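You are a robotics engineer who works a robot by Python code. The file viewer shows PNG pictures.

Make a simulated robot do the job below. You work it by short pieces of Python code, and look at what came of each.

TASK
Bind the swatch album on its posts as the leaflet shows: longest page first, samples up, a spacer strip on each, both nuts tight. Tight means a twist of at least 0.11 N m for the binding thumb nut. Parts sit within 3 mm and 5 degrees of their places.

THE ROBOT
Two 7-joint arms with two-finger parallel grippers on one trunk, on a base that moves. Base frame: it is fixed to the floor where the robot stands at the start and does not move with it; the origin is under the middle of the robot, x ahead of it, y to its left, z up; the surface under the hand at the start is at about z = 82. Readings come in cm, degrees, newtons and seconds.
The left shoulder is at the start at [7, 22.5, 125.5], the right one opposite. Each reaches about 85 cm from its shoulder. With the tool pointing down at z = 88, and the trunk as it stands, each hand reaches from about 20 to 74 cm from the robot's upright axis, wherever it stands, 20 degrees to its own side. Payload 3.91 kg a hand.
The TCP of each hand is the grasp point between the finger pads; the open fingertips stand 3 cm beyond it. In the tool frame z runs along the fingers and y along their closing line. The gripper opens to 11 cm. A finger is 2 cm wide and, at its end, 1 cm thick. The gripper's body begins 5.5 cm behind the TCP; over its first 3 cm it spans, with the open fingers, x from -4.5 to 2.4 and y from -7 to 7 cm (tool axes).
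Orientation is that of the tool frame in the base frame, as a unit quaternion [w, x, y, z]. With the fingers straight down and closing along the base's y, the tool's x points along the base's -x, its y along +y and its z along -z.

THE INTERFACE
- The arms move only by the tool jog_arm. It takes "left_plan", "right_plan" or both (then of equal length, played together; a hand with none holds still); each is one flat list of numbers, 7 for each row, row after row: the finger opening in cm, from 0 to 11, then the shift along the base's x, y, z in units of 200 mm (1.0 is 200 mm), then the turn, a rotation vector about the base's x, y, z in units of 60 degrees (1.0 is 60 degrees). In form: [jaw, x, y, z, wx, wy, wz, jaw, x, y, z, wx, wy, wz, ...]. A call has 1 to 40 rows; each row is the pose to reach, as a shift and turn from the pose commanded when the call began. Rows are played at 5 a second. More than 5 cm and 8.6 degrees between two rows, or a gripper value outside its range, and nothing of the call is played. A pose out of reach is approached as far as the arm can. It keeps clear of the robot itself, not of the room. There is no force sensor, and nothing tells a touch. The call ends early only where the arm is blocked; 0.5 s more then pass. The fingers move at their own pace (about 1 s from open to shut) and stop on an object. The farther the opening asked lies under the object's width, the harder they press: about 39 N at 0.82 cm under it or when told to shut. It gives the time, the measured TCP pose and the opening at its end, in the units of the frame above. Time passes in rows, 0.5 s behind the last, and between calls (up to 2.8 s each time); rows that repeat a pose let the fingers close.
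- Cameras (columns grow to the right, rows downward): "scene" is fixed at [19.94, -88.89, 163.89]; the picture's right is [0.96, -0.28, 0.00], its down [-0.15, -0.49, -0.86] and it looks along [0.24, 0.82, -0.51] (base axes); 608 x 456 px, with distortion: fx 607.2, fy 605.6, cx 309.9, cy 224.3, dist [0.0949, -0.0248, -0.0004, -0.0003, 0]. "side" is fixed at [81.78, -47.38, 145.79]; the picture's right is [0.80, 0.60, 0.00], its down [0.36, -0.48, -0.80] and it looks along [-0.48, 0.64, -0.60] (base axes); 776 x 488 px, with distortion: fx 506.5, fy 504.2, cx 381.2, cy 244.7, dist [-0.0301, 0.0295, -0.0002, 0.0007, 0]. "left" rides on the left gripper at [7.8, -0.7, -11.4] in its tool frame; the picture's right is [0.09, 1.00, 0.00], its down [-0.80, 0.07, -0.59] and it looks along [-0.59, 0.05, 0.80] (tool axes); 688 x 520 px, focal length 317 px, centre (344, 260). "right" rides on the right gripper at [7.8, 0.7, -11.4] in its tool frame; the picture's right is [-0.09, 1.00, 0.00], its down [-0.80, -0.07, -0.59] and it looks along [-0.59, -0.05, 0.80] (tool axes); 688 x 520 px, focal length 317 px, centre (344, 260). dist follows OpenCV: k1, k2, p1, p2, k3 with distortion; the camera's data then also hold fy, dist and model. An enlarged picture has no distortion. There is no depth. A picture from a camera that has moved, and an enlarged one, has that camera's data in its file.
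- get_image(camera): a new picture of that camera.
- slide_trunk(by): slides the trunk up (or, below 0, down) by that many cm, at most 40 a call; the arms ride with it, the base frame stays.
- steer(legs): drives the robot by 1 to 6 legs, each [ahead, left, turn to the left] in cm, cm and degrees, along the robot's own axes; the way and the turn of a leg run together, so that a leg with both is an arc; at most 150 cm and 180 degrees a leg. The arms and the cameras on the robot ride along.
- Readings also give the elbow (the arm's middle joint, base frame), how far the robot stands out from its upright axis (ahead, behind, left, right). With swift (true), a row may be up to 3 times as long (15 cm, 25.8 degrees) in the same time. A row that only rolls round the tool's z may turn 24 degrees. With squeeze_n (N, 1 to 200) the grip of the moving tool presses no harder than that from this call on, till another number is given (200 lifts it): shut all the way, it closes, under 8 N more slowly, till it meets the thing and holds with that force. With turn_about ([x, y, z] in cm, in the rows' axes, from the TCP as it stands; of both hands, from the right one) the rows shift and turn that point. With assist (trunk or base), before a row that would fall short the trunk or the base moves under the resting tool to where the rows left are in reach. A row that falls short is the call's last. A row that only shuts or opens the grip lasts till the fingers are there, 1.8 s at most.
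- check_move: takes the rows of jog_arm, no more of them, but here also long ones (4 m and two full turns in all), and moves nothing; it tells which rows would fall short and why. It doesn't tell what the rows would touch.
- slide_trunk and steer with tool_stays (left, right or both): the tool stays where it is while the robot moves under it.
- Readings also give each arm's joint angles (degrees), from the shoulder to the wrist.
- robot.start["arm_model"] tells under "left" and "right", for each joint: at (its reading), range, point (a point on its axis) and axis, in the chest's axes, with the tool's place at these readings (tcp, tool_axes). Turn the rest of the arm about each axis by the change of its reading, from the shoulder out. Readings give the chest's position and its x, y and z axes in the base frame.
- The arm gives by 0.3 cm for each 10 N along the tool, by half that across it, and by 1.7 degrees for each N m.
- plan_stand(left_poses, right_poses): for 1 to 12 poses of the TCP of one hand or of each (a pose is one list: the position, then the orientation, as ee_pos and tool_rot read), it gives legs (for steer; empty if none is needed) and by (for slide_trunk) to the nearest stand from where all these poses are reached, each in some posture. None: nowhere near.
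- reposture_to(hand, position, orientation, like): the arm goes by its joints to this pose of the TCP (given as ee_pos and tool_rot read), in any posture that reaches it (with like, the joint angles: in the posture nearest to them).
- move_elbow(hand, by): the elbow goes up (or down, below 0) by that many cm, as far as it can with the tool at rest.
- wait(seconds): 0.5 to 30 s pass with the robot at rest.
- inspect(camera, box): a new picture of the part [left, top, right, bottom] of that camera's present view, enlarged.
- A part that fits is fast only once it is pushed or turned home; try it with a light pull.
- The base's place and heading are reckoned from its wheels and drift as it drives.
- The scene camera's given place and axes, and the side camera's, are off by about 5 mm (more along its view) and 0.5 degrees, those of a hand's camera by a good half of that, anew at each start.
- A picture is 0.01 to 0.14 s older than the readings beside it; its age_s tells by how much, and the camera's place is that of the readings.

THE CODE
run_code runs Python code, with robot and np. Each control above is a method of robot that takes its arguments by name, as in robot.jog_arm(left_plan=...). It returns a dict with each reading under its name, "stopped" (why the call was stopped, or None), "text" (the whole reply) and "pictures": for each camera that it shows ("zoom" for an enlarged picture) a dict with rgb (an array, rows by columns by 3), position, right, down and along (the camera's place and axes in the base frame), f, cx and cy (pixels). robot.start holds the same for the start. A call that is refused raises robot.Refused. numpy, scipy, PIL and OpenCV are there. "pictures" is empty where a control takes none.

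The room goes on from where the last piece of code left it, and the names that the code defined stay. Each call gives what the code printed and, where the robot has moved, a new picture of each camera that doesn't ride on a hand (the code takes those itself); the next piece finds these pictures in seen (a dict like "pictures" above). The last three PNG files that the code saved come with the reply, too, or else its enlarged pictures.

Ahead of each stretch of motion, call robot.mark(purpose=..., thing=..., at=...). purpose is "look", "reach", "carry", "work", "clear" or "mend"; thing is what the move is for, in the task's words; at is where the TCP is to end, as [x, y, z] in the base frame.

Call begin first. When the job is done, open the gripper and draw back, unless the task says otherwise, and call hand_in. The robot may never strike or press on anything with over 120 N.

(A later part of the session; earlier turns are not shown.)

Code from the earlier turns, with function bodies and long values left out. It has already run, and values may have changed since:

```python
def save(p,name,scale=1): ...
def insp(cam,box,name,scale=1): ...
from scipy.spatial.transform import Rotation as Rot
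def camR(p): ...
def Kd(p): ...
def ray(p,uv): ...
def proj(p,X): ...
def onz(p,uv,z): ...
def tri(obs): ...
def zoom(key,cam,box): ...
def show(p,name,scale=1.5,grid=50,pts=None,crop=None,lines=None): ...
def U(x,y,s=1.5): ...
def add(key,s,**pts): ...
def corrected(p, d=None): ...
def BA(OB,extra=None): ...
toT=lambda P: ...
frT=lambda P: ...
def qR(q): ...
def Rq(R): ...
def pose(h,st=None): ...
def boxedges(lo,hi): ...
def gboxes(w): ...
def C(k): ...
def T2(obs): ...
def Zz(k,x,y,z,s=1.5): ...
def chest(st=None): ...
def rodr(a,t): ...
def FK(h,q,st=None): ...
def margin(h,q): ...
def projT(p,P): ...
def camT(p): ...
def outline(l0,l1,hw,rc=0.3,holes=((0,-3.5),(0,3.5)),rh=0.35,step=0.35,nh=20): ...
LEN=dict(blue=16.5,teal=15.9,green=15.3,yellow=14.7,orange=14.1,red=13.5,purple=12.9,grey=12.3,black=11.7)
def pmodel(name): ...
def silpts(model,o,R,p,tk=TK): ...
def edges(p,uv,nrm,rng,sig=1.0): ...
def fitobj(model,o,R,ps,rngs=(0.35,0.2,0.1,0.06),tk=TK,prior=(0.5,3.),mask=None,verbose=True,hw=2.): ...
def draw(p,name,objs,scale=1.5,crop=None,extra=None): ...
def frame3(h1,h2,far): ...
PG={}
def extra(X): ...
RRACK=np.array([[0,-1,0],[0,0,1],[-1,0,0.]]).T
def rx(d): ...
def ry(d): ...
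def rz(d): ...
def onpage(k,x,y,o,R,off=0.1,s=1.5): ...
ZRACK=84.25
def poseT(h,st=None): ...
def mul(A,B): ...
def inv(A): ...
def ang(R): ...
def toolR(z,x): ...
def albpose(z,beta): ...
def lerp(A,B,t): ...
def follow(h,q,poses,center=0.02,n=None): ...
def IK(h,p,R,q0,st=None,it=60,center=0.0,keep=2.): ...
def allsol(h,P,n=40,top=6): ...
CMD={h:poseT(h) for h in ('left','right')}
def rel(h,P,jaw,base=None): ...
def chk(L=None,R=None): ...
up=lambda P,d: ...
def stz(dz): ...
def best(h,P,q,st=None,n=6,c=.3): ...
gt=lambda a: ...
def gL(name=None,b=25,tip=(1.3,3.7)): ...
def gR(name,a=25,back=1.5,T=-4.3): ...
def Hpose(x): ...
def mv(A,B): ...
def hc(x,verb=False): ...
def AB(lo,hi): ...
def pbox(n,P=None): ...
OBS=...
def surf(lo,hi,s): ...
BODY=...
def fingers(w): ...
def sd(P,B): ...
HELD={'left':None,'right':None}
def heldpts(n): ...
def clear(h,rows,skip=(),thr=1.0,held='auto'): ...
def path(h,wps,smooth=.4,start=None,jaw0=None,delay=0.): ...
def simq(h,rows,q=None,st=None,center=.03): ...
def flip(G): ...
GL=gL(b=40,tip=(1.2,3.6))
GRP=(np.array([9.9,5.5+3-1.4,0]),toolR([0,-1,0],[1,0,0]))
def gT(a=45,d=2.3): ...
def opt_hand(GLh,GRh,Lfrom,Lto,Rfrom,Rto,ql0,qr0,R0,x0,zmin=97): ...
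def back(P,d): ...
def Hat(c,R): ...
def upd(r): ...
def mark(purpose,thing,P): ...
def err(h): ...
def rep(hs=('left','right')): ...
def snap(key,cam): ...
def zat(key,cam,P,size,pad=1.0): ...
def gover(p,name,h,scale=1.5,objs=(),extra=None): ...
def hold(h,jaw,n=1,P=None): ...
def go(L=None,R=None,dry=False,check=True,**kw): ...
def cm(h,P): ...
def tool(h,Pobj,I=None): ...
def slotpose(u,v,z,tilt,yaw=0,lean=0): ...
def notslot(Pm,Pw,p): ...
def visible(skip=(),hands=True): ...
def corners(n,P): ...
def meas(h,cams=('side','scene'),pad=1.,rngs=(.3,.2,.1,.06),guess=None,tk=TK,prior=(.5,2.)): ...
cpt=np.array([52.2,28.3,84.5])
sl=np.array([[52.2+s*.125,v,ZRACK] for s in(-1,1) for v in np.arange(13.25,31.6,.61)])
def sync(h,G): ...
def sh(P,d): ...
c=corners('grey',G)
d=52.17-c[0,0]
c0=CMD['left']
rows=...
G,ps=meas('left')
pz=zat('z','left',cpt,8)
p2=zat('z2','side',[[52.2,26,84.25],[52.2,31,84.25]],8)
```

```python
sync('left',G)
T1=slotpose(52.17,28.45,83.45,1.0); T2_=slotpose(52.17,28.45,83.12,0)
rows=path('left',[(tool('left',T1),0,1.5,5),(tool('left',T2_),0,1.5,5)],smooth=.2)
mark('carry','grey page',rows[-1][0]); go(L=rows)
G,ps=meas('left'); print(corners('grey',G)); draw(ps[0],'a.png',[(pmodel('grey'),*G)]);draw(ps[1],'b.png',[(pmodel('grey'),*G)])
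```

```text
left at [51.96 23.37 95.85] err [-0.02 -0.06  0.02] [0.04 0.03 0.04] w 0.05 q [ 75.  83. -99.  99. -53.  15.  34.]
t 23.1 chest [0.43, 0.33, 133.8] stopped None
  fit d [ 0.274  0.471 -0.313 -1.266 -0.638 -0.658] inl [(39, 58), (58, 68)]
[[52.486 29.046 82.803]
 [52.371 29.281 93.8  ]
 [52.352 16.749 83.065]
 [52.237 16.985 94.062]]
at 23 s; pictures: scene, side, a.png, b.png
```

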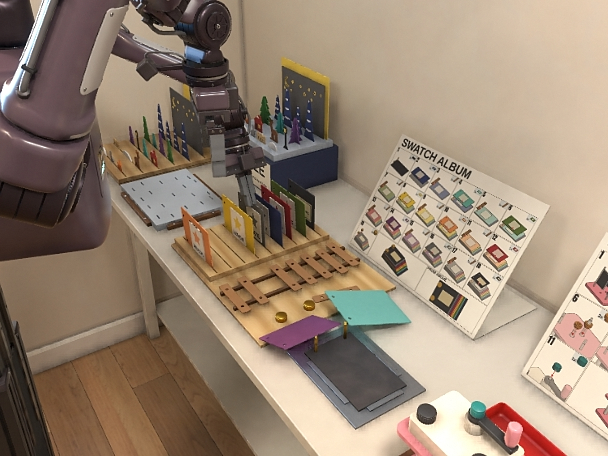

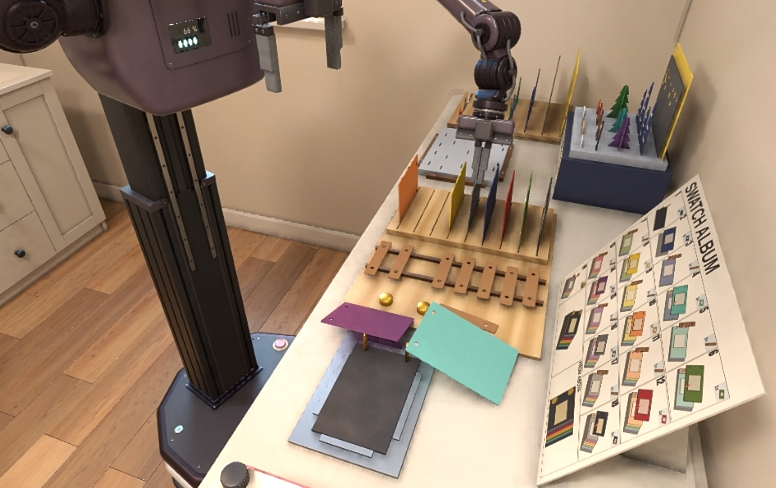

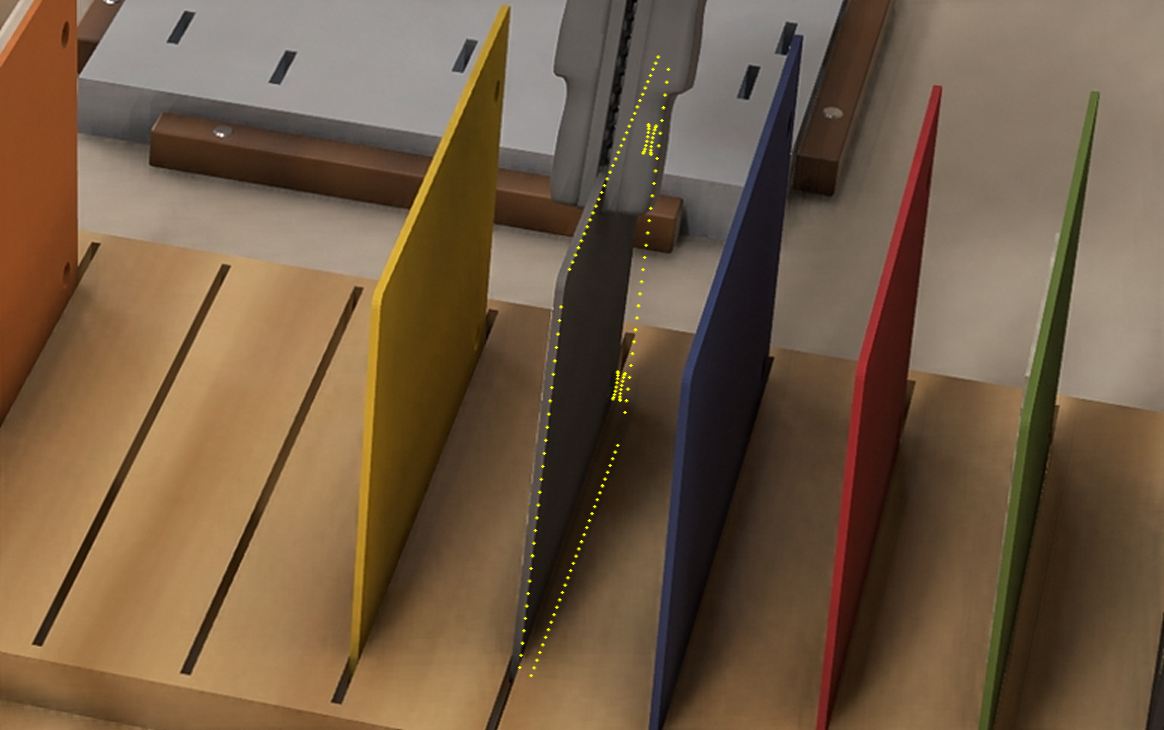

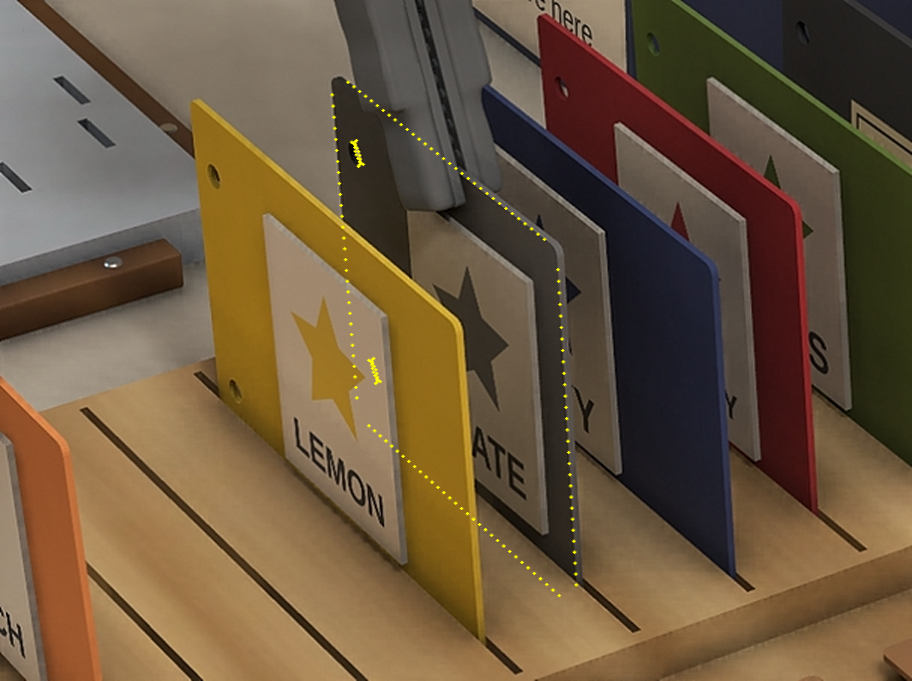

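```python
print('toy corners',Zz('w2',778,738,95.7,2),Zz('w2',662,802,95.7,2),Zz('t1',385,395,95.7),Zz('t1',137,485,95.7),'knobs',T2([('w2',708,789,2),('SD',234,472,1),('t1',368,455,1.5)]),'crank',T2([('w2',936,826,2),('t1',168,708,1.5)]))
PG['grey']=(np.array([52.1,27.7,88.55]),RRACK); OBS['grey']=pbox('grey'); HELD['left']=None
for c,R in (([51,-11,100],ry(-25)@rx(15)@RRACK),([52,-9,100],ry(-20)@rx(12)@RRACK)):
    H=Hat(c,R); ql,el=best('left',mul(H,GL),np.array([70,60,-95,100,-50,0,50.])); qr,er=best('right',mul(H,GRP),np.array([80,30,-100,80,-50,0,30.]))
    print(ql.round(0),el<1e-3,qr.round(0),er<1e-3,toT(FK('left',ql)[2][[3,5]]).round(0).tolist(),toT(FK('right',qr)[2][[3,5]]).round(0).tolist(),corners('purple',H)[:,2].min())
HP=Hat([51,-11,100],ry(-25)@rx(15)@RRACK)
PG['purple']=fitobj(pmodel('purple'),*PG['purple'],[zat('x','side',corners('purple',PG['purple']),8),zat('y','scene',corners('purple',PG['purple']),8)],mask=visible(['purple']))
Ppp=mul(PG['purple'],GRP)
W1=(np.array([40,-15,110.]),toolR([0.1,.4,-.9],[0,.87,.5])); W2=(back(Ppp,2.6)[0]+[0,1.5,7],Ppp[1]); 
rR=path('right',[(W1,1.8,22),(W2,1.8,20),(back(Ppp,2.7),1.8,9),(Ppp,1.8,4)],smooth=.4)
print(clear('right',rR,thr=2.5)); Q=simq('right',rR); print([toT(FK('right',q)[2][3]).round(0).tolist() for q in Q[::5]],toT(FK('right',Q[-4])[2][3:6])); go(R=rR,dry=True)
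```

```text
toy corners [ 47.103 -48.65   95.7  ] [ 38.37  -48.485  95.7  ] [ 38.332 -47.87   95.7  ] [ 38.196 -60.591  95.7  ] knobs (array([ 40.168, -49.798,  96.64 ]), array([0.22, 0.05, 0.24])) crank (array([ 44.583, -60.788, 101.489]), array([0.08, 0.08]))
[ 74.  51. -82. 123. -61. -32.  72.] True [ 80.  34. -87. 103. -61. -17.  41.] True [[39.0, 35.0, 128.0], [41.0, 2.0, 122.0]] [[20.0, -46.0, 129.0], [41.0, -21.0, 122.0]] 93.89502302258532
[ 71.  58. -78. 121. -58. -21.  65.] True [ 88.  24. -94.  95. -63. -10.  49.] True [[37.0, 38.0, 128.0], [44.0, 6.0, 123.0]] [[24.0, -42.0, 133.0], [44.0, -18.0, 123.0]] 93.87007859752939
  fit d [-0.01  -0.019 -0.008 -0.    -0.048 -0.009] inl [(151, 162), (151, 162)]
{('body', 'toy'): (1.77, 26), ('fing', 'purple'): (0.78, 28.5), ('fing', 'teal'): (2.31, 27.5), ('fing', 'postB'): (2.07, 29.5), ('fing', 'postA'): (2.32, 31)}
 sim right 32 rows; end [  64.   23. -108.   46.  -33.   63.  -68.] min margin [18. 34. 25. 24. 38. 50. 21.] err 0.0
[[13.0, -31.0, 160.0], [17.0, -39.0, 153.0], [18.0, -45.0, 145.0], [19.0, -46.0, 137.0], [19.0, -46.0, 129.0], [20.0, -43.0, 123.0], [21.0, -41.0, 121.0]] [[ 20.791 -41.031 121.162]
 [ 43.723 -39.864 104.16 ]
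 [ 46.291 -39.67   97.121]]
dry ok 32 rows
at 23 s; pictures: scene, side, 115_zoom.png, 116_zoom.png
```

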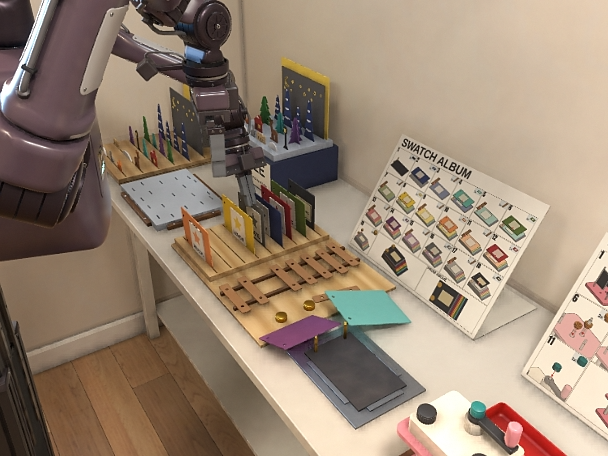

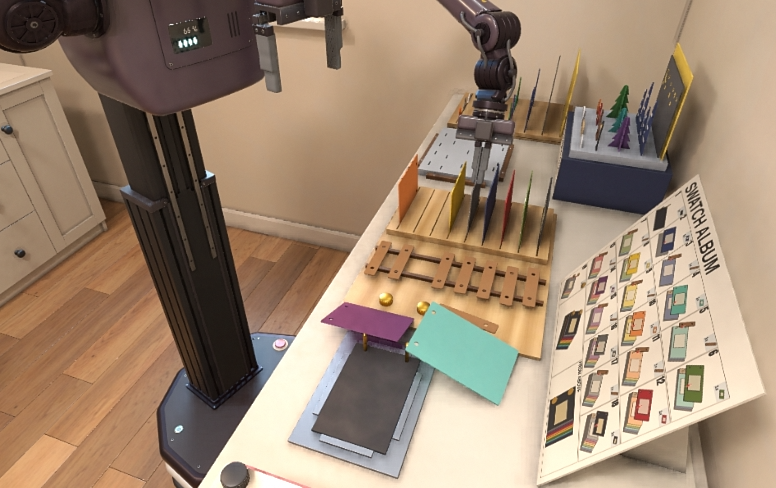

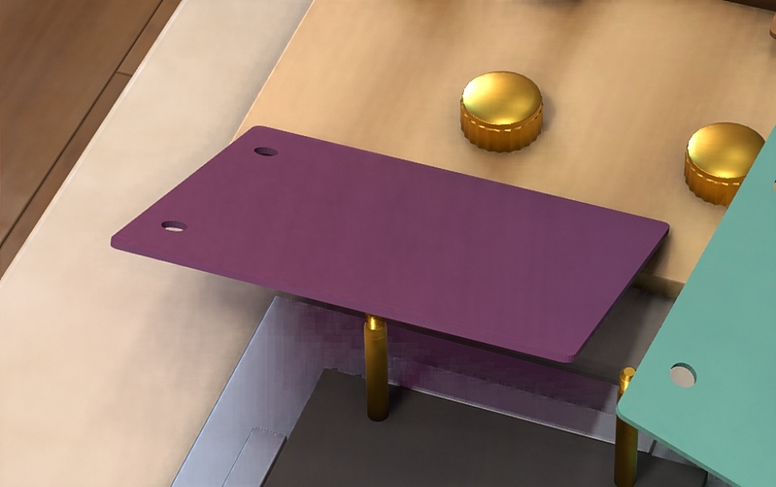

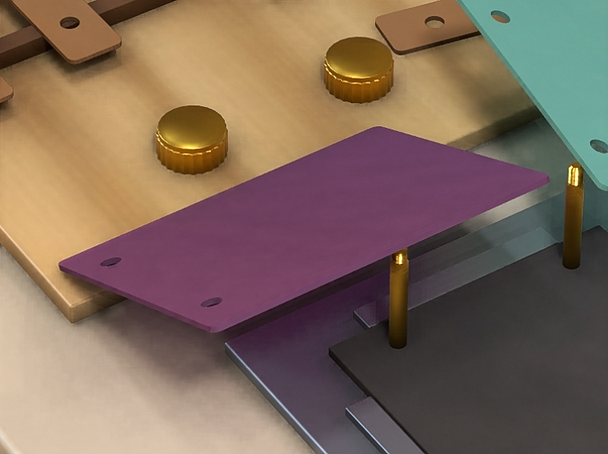

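```python
rL=hold('left',1.4)+path('left',[(back(CMD['left'],4.5),1.4,8)],smooth=.3)
mark('clear','grey page',rL[-1][0]); go(L=rL)
mark('reach','purple page',Ppp); go(R=rR)
P=poseT('right'); gover(zat('x','side',P[0],14),'b.png','right'); gover(zat('y','scene',P[0],14),'c.png','right'); show(zat('z','right',P[0]+3*P[1][:,2],10),'a.png')
```

```text
left at [51.96 25.27 99.82] err [ 0.02 -0.01 -0.12] [-0.09  0.18 -0.15] w 1.39 q [ 78.  87. -95. 100. -60.  17.  32.]
t 25.1 chest [0.4, 0.34, 133.8] stopped None
right at [ 46.22 -20.96  88.42] err [-0.08  0.14  0.1 ] [-0.16  0.03  0.21] w 1.86 q [  65.   25. -111.   51.  -26.   62.  -62.]
t 32.3 chest [0.64, 0.25, 133.34] stopped None
at 32 s; pictures: scene, side, b.png, c.png, a.png
```

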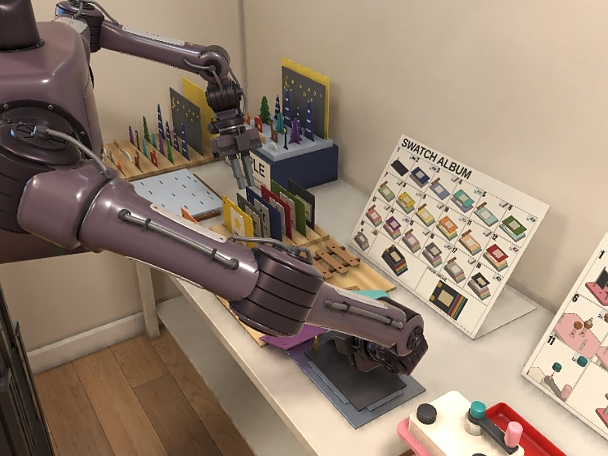

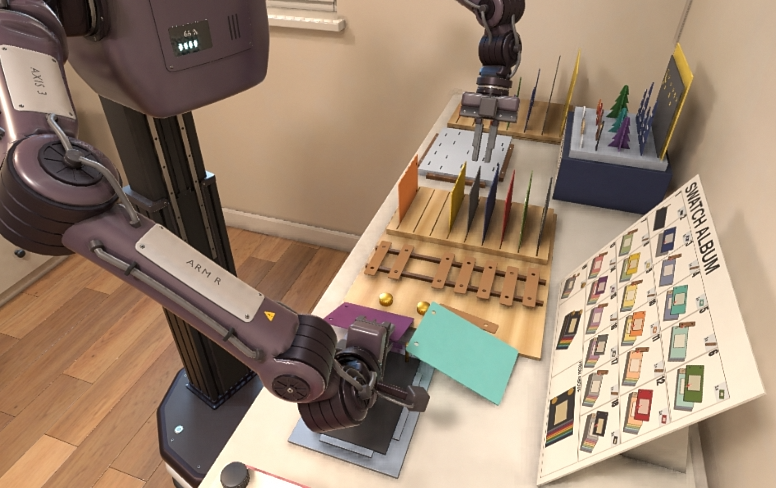

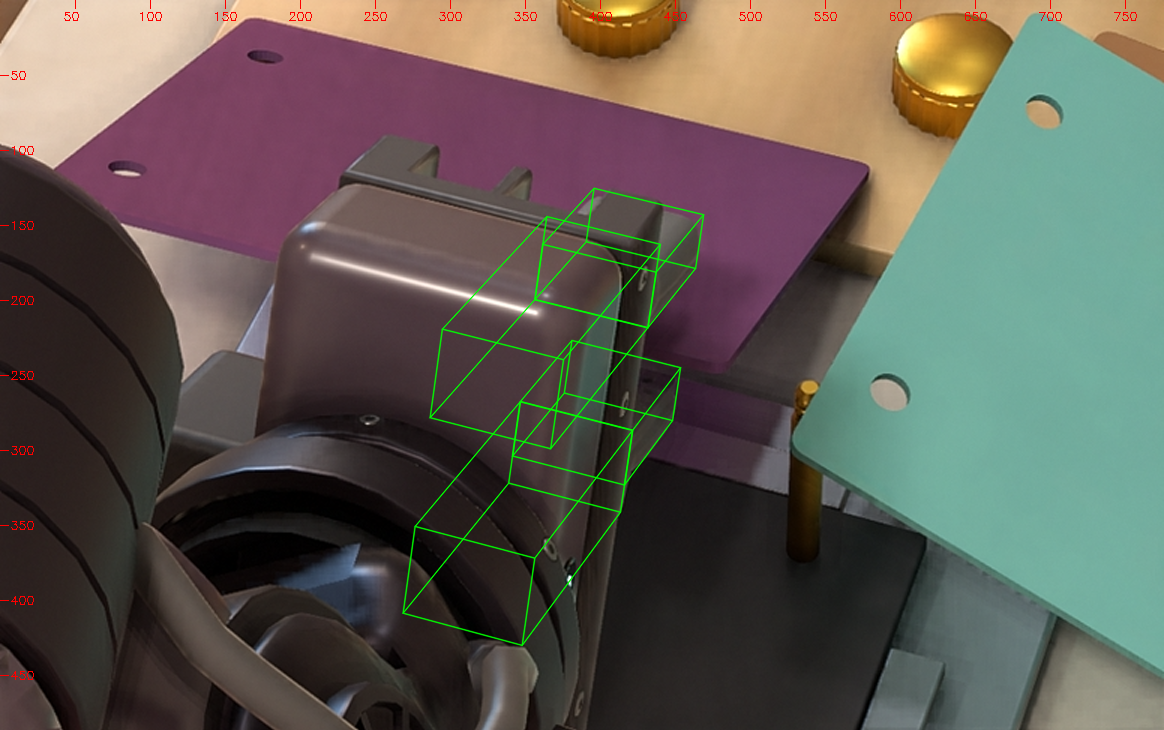

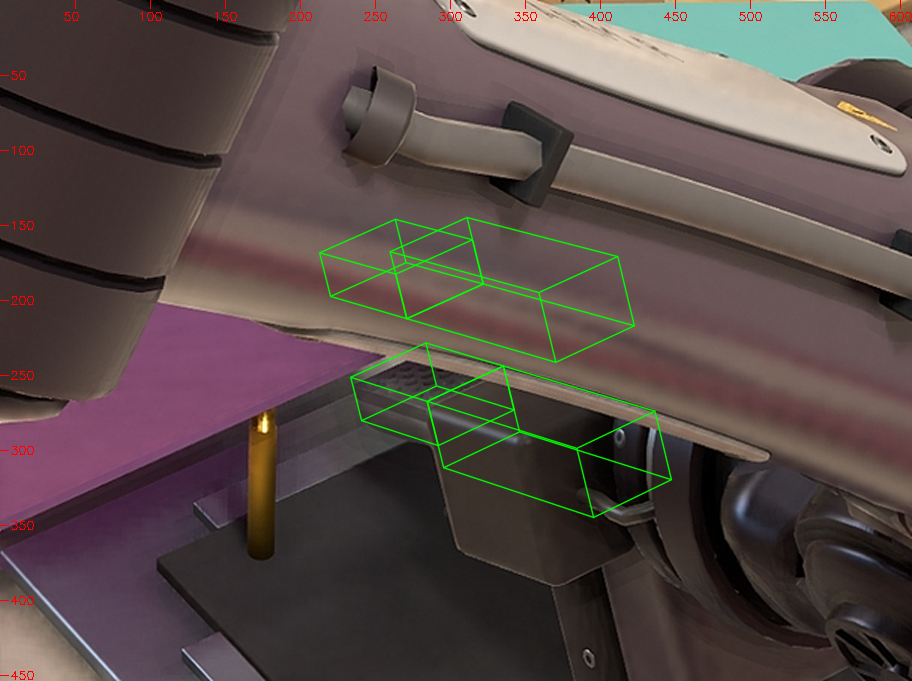

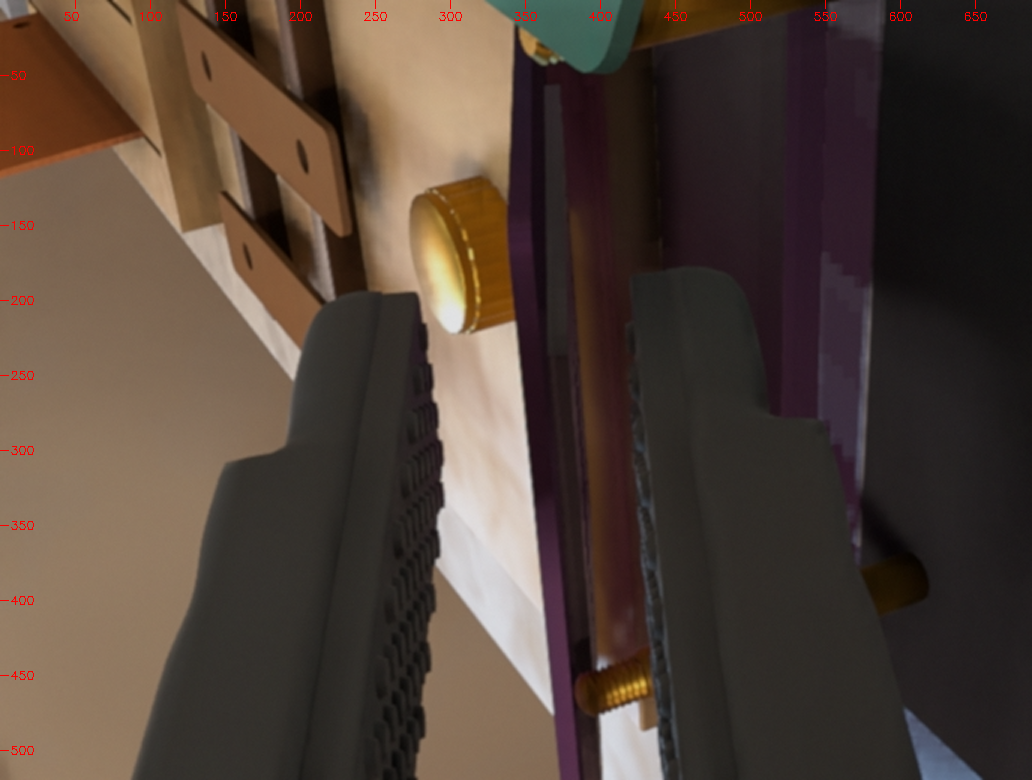

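```python
def mutual(rL,rR):
    n=max(len(rL),len(rR)); rL=rL+[rL[-1]]*(n-len(rL)); rR=rR+[rR[-1]]*(n-len(rR)); out={}
    for i in range(n):
        S={'left':rL[i],'right':rR[i]}
        for a,b in (('left','right'),('right','left')):
            (P,j),(Q,k)=S[a],S[b]; pts=np.vstack([BODY,fingers(j)])@P[1].T+P[0]
            if a=='left':
                d=min(sd(pts,(Q[0]+Q[1]@((np.array(lo)+hi)/2),Q[1],(np.array(hi)-lo)/2)) for lo,hi in gboxes(k)+[((-4.5,-4.5,-24),(4.5,4.5,-14))])
                if d<out.get('hands',(99,))[0]: out['hands']=(round(float(d),2),i)
            if HELD[b]:
                G=mul(Q,HELD[b][1]); nme=HELD[b][0]; B=pbox(nme,G) if nme in LEN else (G[0],G[1],np.array([1.2,5.5 if nme[0]=='S' else 1.2,.1])); d=sd(pts,B)
                if d<out.get(a+'-'+nme,(99,))[0]: out[a+'-'+nme]=(round(float(d),2),i)
    return out
mark('reach','purple page',Ppp); go(R=hold('right',0))
HELD['right']=('purple',inv(GRP))
rR=path('right',[(sh(CMD['right'],[-.3,0,4]),0,7),(sh(CMD['right'],[-.5,1,9]),0,14),(mul(HP,GRP),0,16)],smooth=.6)
preL=back(mul(HP,GL),5.5)
rL=path('left',[(sh(CMD['left'],[0,-5,5]),1.8,14),(preL,1.8,14)],smooth=.6,delay=1.2)
print(clear('right',rR,thr=2),clear('left',rL,thr=2),mutual(rL,rR)); simq('right',rR); simq('left',rL); go(L=rL,R=rR,dry=True)
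```

```text
right at [ 46.23 -20.95  88.42] err [-0.07  0.16  0.1 ] [-0.23 -0.06  0.13] w 0.08 q [  65.   25. -111.   51.  -26.   62.  -62.]
t 33.1 chest [0.64, 0.24, 133.34] stopped None
{('held', 'table'): (1.12, 0), ('held', 'tray'): (0.27, 0), ('held', 'postA'): (0.2, 0), ('held', 'postB'): (1.22, 0), ('held', 'nut1'): (1.37, 0), ('held', 'nut2'): (1.27, 1), ('held', 'teal'): (1.66, 0)} {} {'hands': (8.66, 20), 'left-purple': (2.69, 20)}
 sim right 19 rows; end [ 78.  34. -83. 103. -63. -18.  41.] min margin [ 92.  48.  36.  39.  21.  53. 111.] err 0.0
 sim left 21 rows; end [ 88.  57. -87. 132. -66. -24.  83.] min margin [82. 60. 52. 11. 18. 91. 89.] err 0.0
dry ok 21 rows
at 33 s; pictures: scene, side
```

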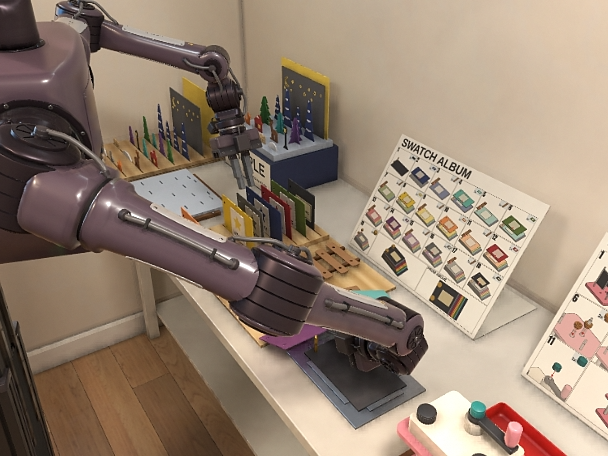

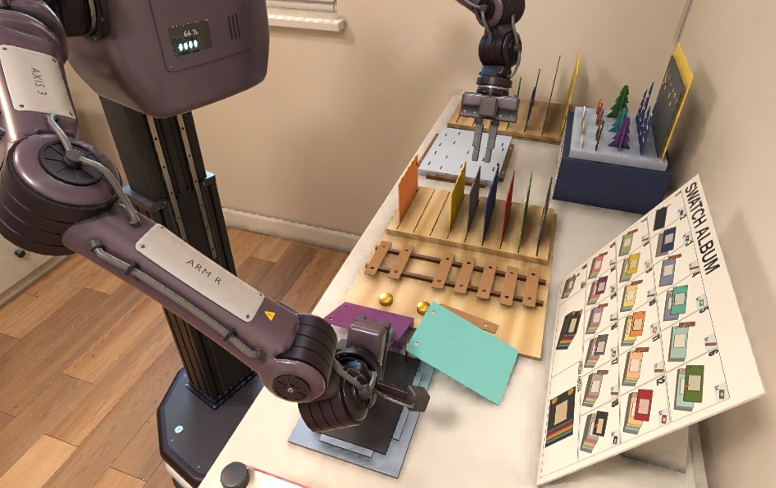

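```python
mark('carry','purple page',rR[-1][0]); go(L=rL,R=rR)
G,ps=meas('right',rngs=(.6,.3,.15,.06)); print(G[0]-HP[0],ang(G[1]@HP[1].T))
gover(ps[0],'a.png','left',objs=[(pmodel('purple'),*G)]);gover(ps[1],'b.png','left',objs=[(pmodel('purple'),*G)]); show(snap('z','left'),'c.png')
```

```text
left at [ 45.77  -3.51 111.29] err [ 0.05 -0.1  -0.04] [ 0.21  0.17 -0.01] w 1.77 q [ 93.  56. -93. 133. -64. -23.  84.]
right at [ 48.42 -16.31 105.34] err [-0.07  0.   -0.03] [-0.01  0.23  0.16] w 0.05 q [ 78.  34. -85. 104. -62. -18.  41.]
t 38.2 chest [0.56, 0.08, 133.52] stopped None
  fit d [-0.036 -0.181  0.081  0.555  0.215 -0.243] inl [(99, 108), (45, 47)]
[-0.158 -0.174  0.041] 0.70883650360881
at 38 s; pictures: scene, side, a.png, b.png, c.png
```

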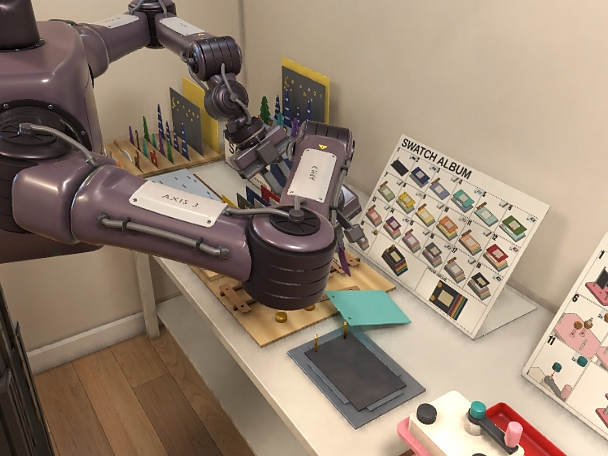

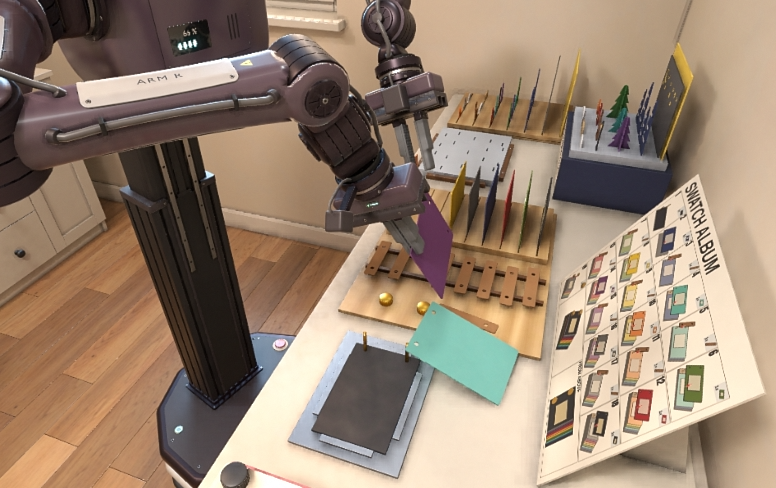

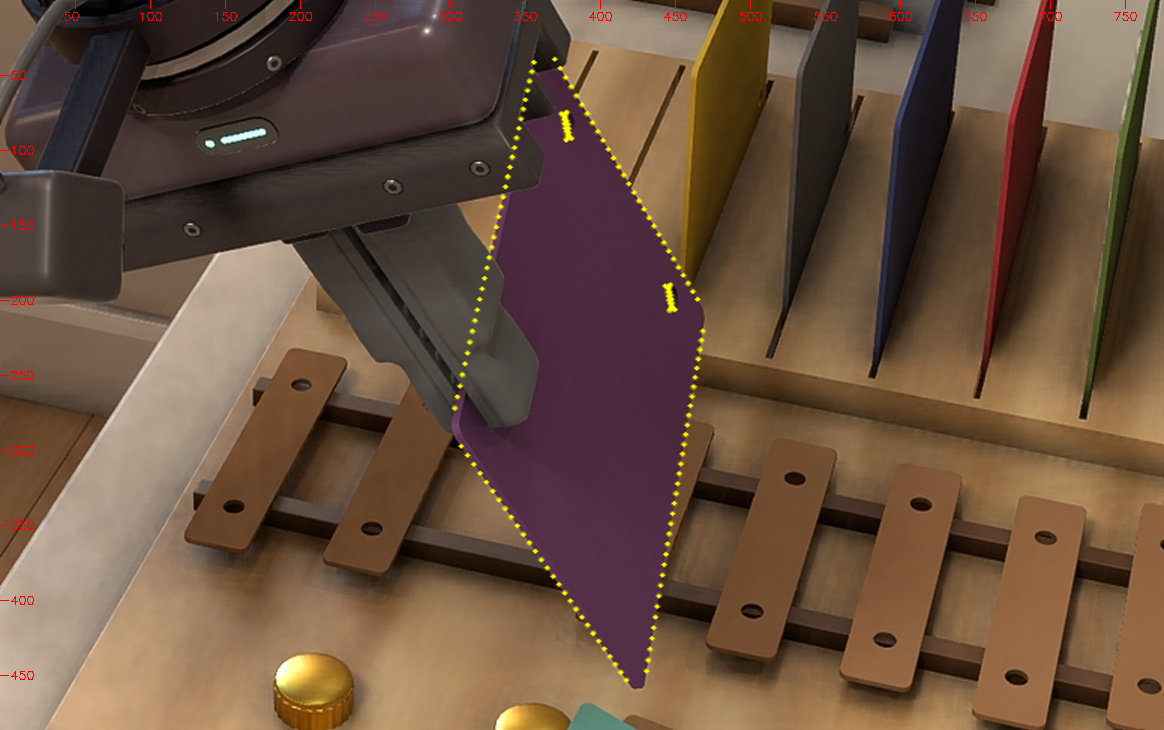

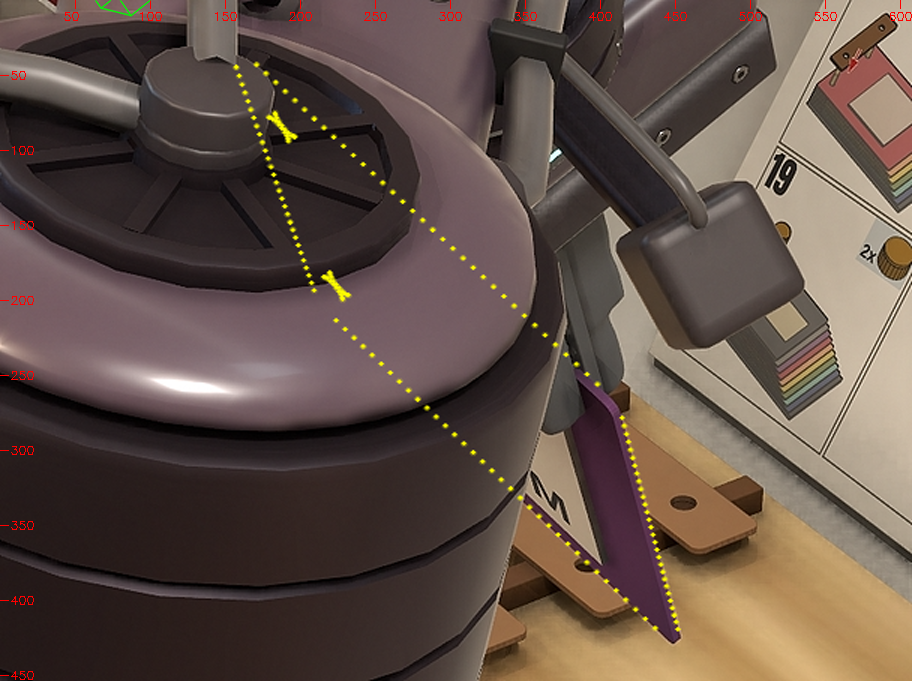

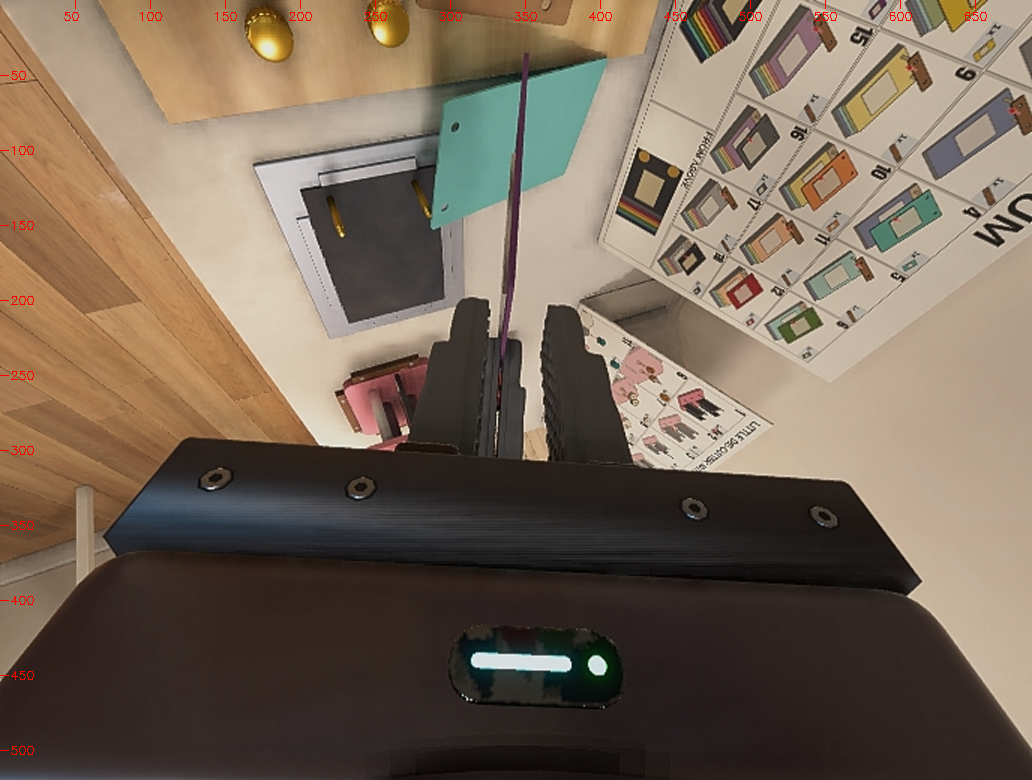

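```python
pz=zat('z','left',corners('purple',G),8); draw(pz,'a.png',[(pmodel('purple'),*G)])
TL=cm('left',mul(G,GL))
rL=path('left',[(TL,1.8,7)],smooth=.4); print(mutual(rL,hold('right',0)))
mark('reach','purple page',TL); go(L=rL+hold('left',0,1,TL))
rep()
G2,ps=meas('right',rngs=(.3,.15,.06)); print(G2[0]-G[0],ang(G2[1]@G[1].T)); gover(ps[0],'b.png','left',objs=[(pmodel('purple'),*G2)]); show(zat('z','left',corners('purple',G),8),'c.png')
```

```text
{'hands': (6.41, 5), 'left-purple': (0.58, 5)}
left at [ 47.67  -6.08 106.71] err [ 0.07 -0.12 -0.15] [-0.05  0.18  0.01] w 0.13 q [ 87.  50. -96. 124. -57. -28.  77.]
t 40.5 chest [0.57, 0.08, 133.52] stopped None
left at [ 47.67  -6.08 106.71] err [ 0.07 -0.12 -0.15] [-0.05  0.18  0.01] w 0.13 q [ 87.  50. -96. 124. -57. -28.  77.]
right at [ 48.4  -16.32 105.34] err [-0.1  -0.   -0.03] [0.05 0.4  0.03] w 0.07 q [ 78.  34. -85. 104. -62. -18.  41.]
t 40.5 chest [0.57, 0.08, 133.52] stopped None
  fit d [-0.047 -0.184  0.072  0.524  0.242 -0.149] inl [(95, 104), (45, 46)]
[-0.019 -0.007 -0.002] 0.20324260343043604
at 41 s; pictures: scene, side, a.png, b.png, c.png
```

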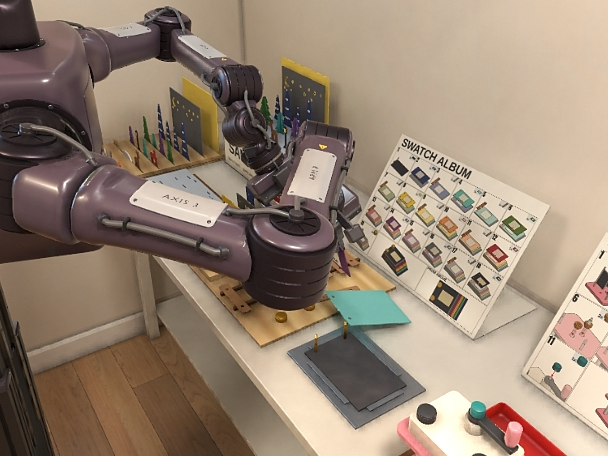

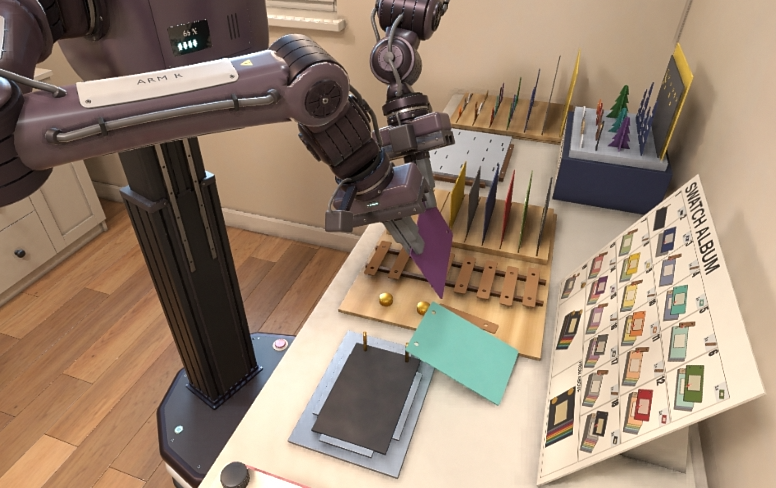

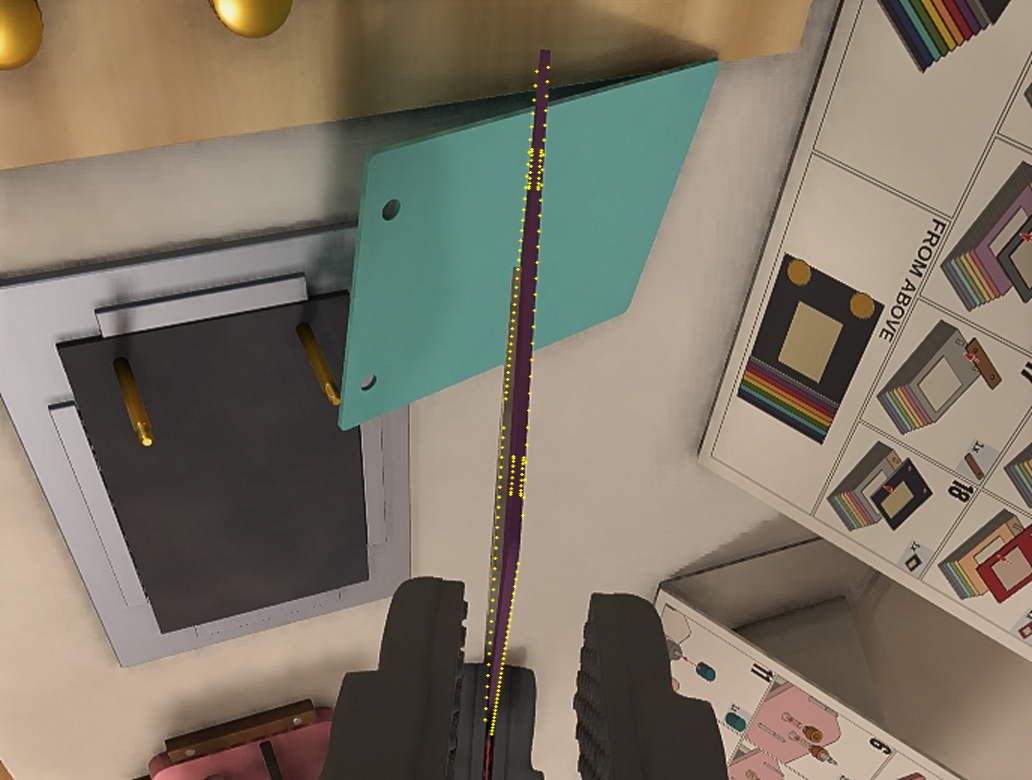

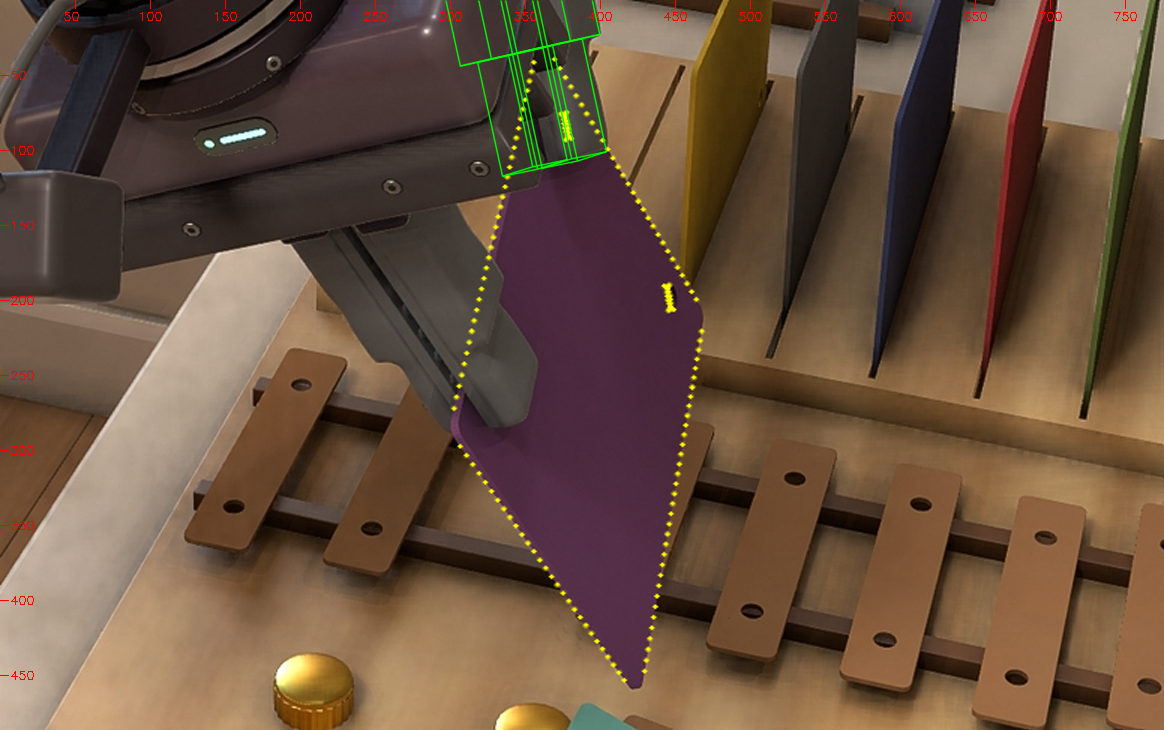

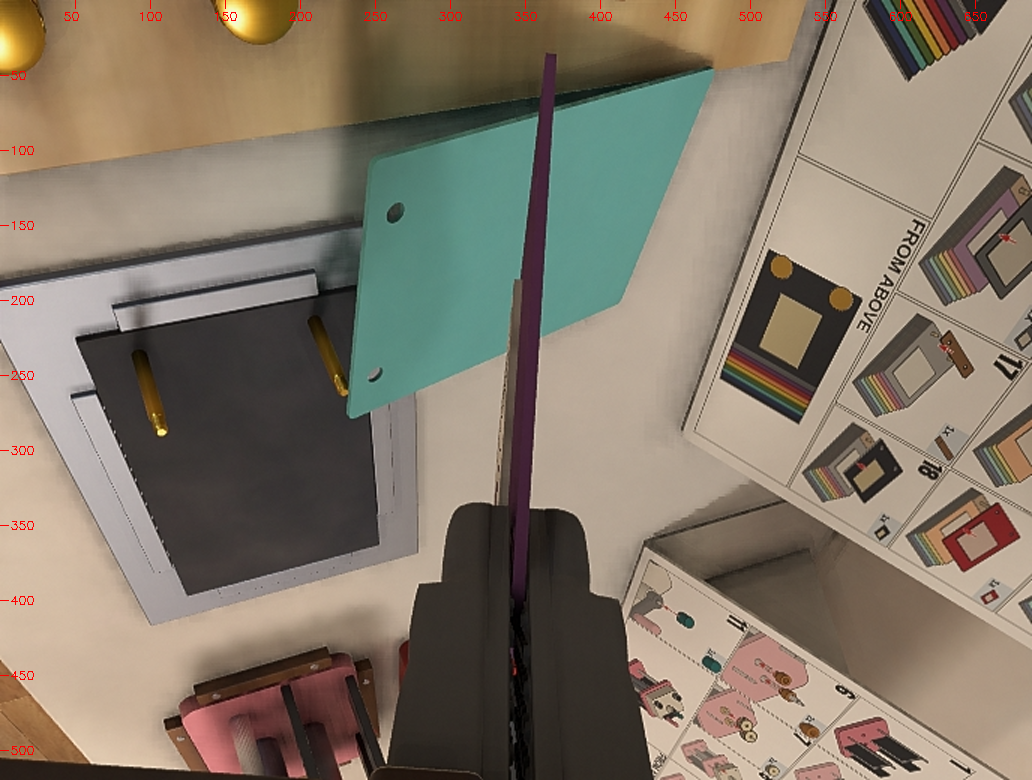

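```python
HELD['right']=None; HELD['left']=('purple',mul(inv(CMD['left']),G2)); OBS.pop('purple',None)
H0=Hat([41,-12,103.3],Rot.from_rotvec(np.radians([-22,54,3])).as_matrix()@RRACK)
def rstand(n): return back(mul(H0,gR(n)),6.5)
rR1=hold('right',1.8)+path('right',[(back(CMD['right'],4),1.8,9)],smooth=.3)
mid=(np.array([38,-28,106.]),lerp(CMD['right'],rstand('blue'),.5)[1])
rR=path('right',[(back(CMD['right'],4),2,9),(mid,2,22),(rstand('blue'),2,22)],smooth=.5)
P1=Hat([45,6,94],rz(3)@ry(-4)@rx(0)@RRACK); P2=slotpose(44.6,21,85.8,6); P3=slotpose(44.7,28.7,84.75,6)
rL=path('left',[(tool('left',P1),0,16),(tool('left',P2),0,14),(tool('left',P3),0,10)],smooth=.6,delay=.5)
print(clear('right',rR,thr=2.5),clear('left',rL,thr=1.5),mutual(rL,rR)); simq('right',rR); simq('left',rL); go(L=rL,R=rR,dry=True)
```

```text
{} {('held', 'rack'): (0.47, 19)} {'hands': (6.42, 0), 'right-purple': (-0.08, 0)}
 sim right 22 rows; end [  1.  55. -53.  92.  23.  63. 108.] min margin [67. 57. 62. 33. 19. 52. 64.] err 0.0
 sim left 20 rows; end [  66.   98. -104.   97.  -36.   43.   22.] min margin [83. 49. 43. 15. 27. 72. 95.] err 0.0
dry ok 22 rows
at 41 s; pictures: scene, side
```

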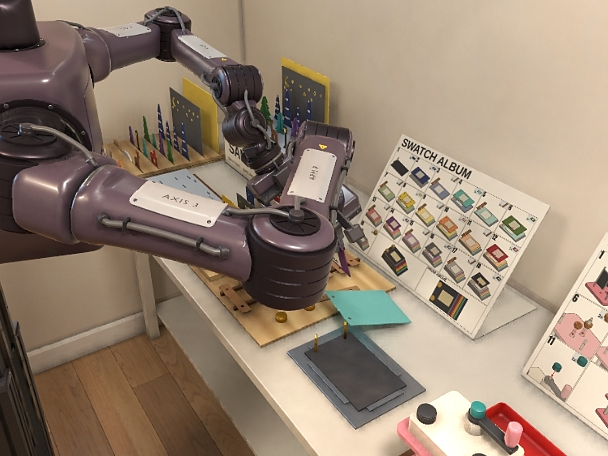

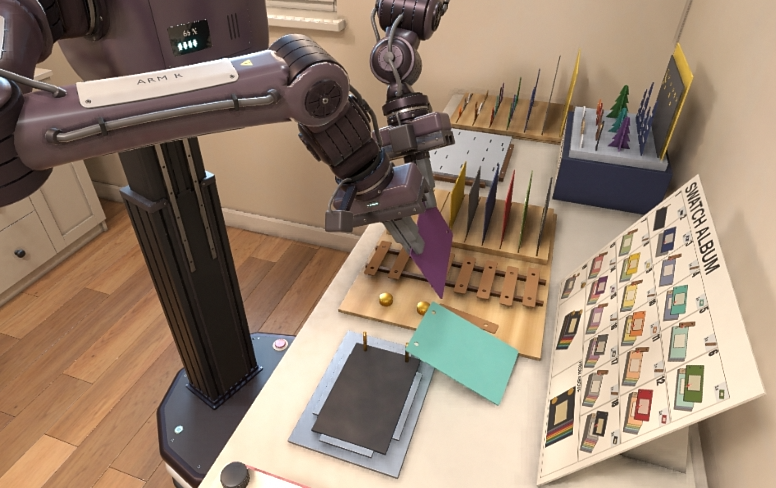

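```python
mark('clear','purple page',CMD['right']); go(R=hold('right',2))
rR=[(P,2) for P,j in rR]
mark('carry','purple page',rL[-1][0]); go(L=rL,R=rR)
G,ps=meas('left'); print(corners('purple',G))
sl=np.array([[45+s*.125,v,ZRACK] for s in(-1,1) for v in np.arange(13.25,31.6,.61)])
draw(ps[0],'a.png',[(pmodel('purple'),*G)],extra=sl);draw(ps[1],'b.png',[(pmodel('purple'),*G)],extra=sl); draw(zat('z','left',[45,28.7,84.5],8),'c.png',[(pmodel('purple'),*G)],extra=sl)
```

```text
right at [ 48.38 -16.33 105.36] err [-0.11 -0.02 -0.01] [-0.27  0.03  0.08] w 1.98 q [ 79.  34. -85. 104. -62. -18.  41.]
t 41.5 chest [0.58, 0.07, 133.52] stopped None
left at [44.56 29.97 95.97] err [-0.05  0.13 -0.15] [-0.02  0.03 -0.34] w 0.12 q [  65.   99. -103.   97.  -37.   43.   21.]
right at [ 33.38 -27.26 100.09] err [-0.01 -0.01  0.11] [ 0.16  0.05 -0.06] w 1.98 q [  1.  56. -52.  92.  23.  63. 108.]
t 47.0 chest [0.28, 0.02, 133.41] stopped None
  fit d [ 0.108  0.066  0.242 -0.047 -0.119  0.171] inl [(122, 129), (106, 132)]
[[44.756 29.189 84.807]
 [44.742 30.352 95.745]
 [44.715 16.361 86.171]
 [44.701 17.524 97.109]]
at 47 s; pictures: scene, side, a.png, b.png, c.png
```

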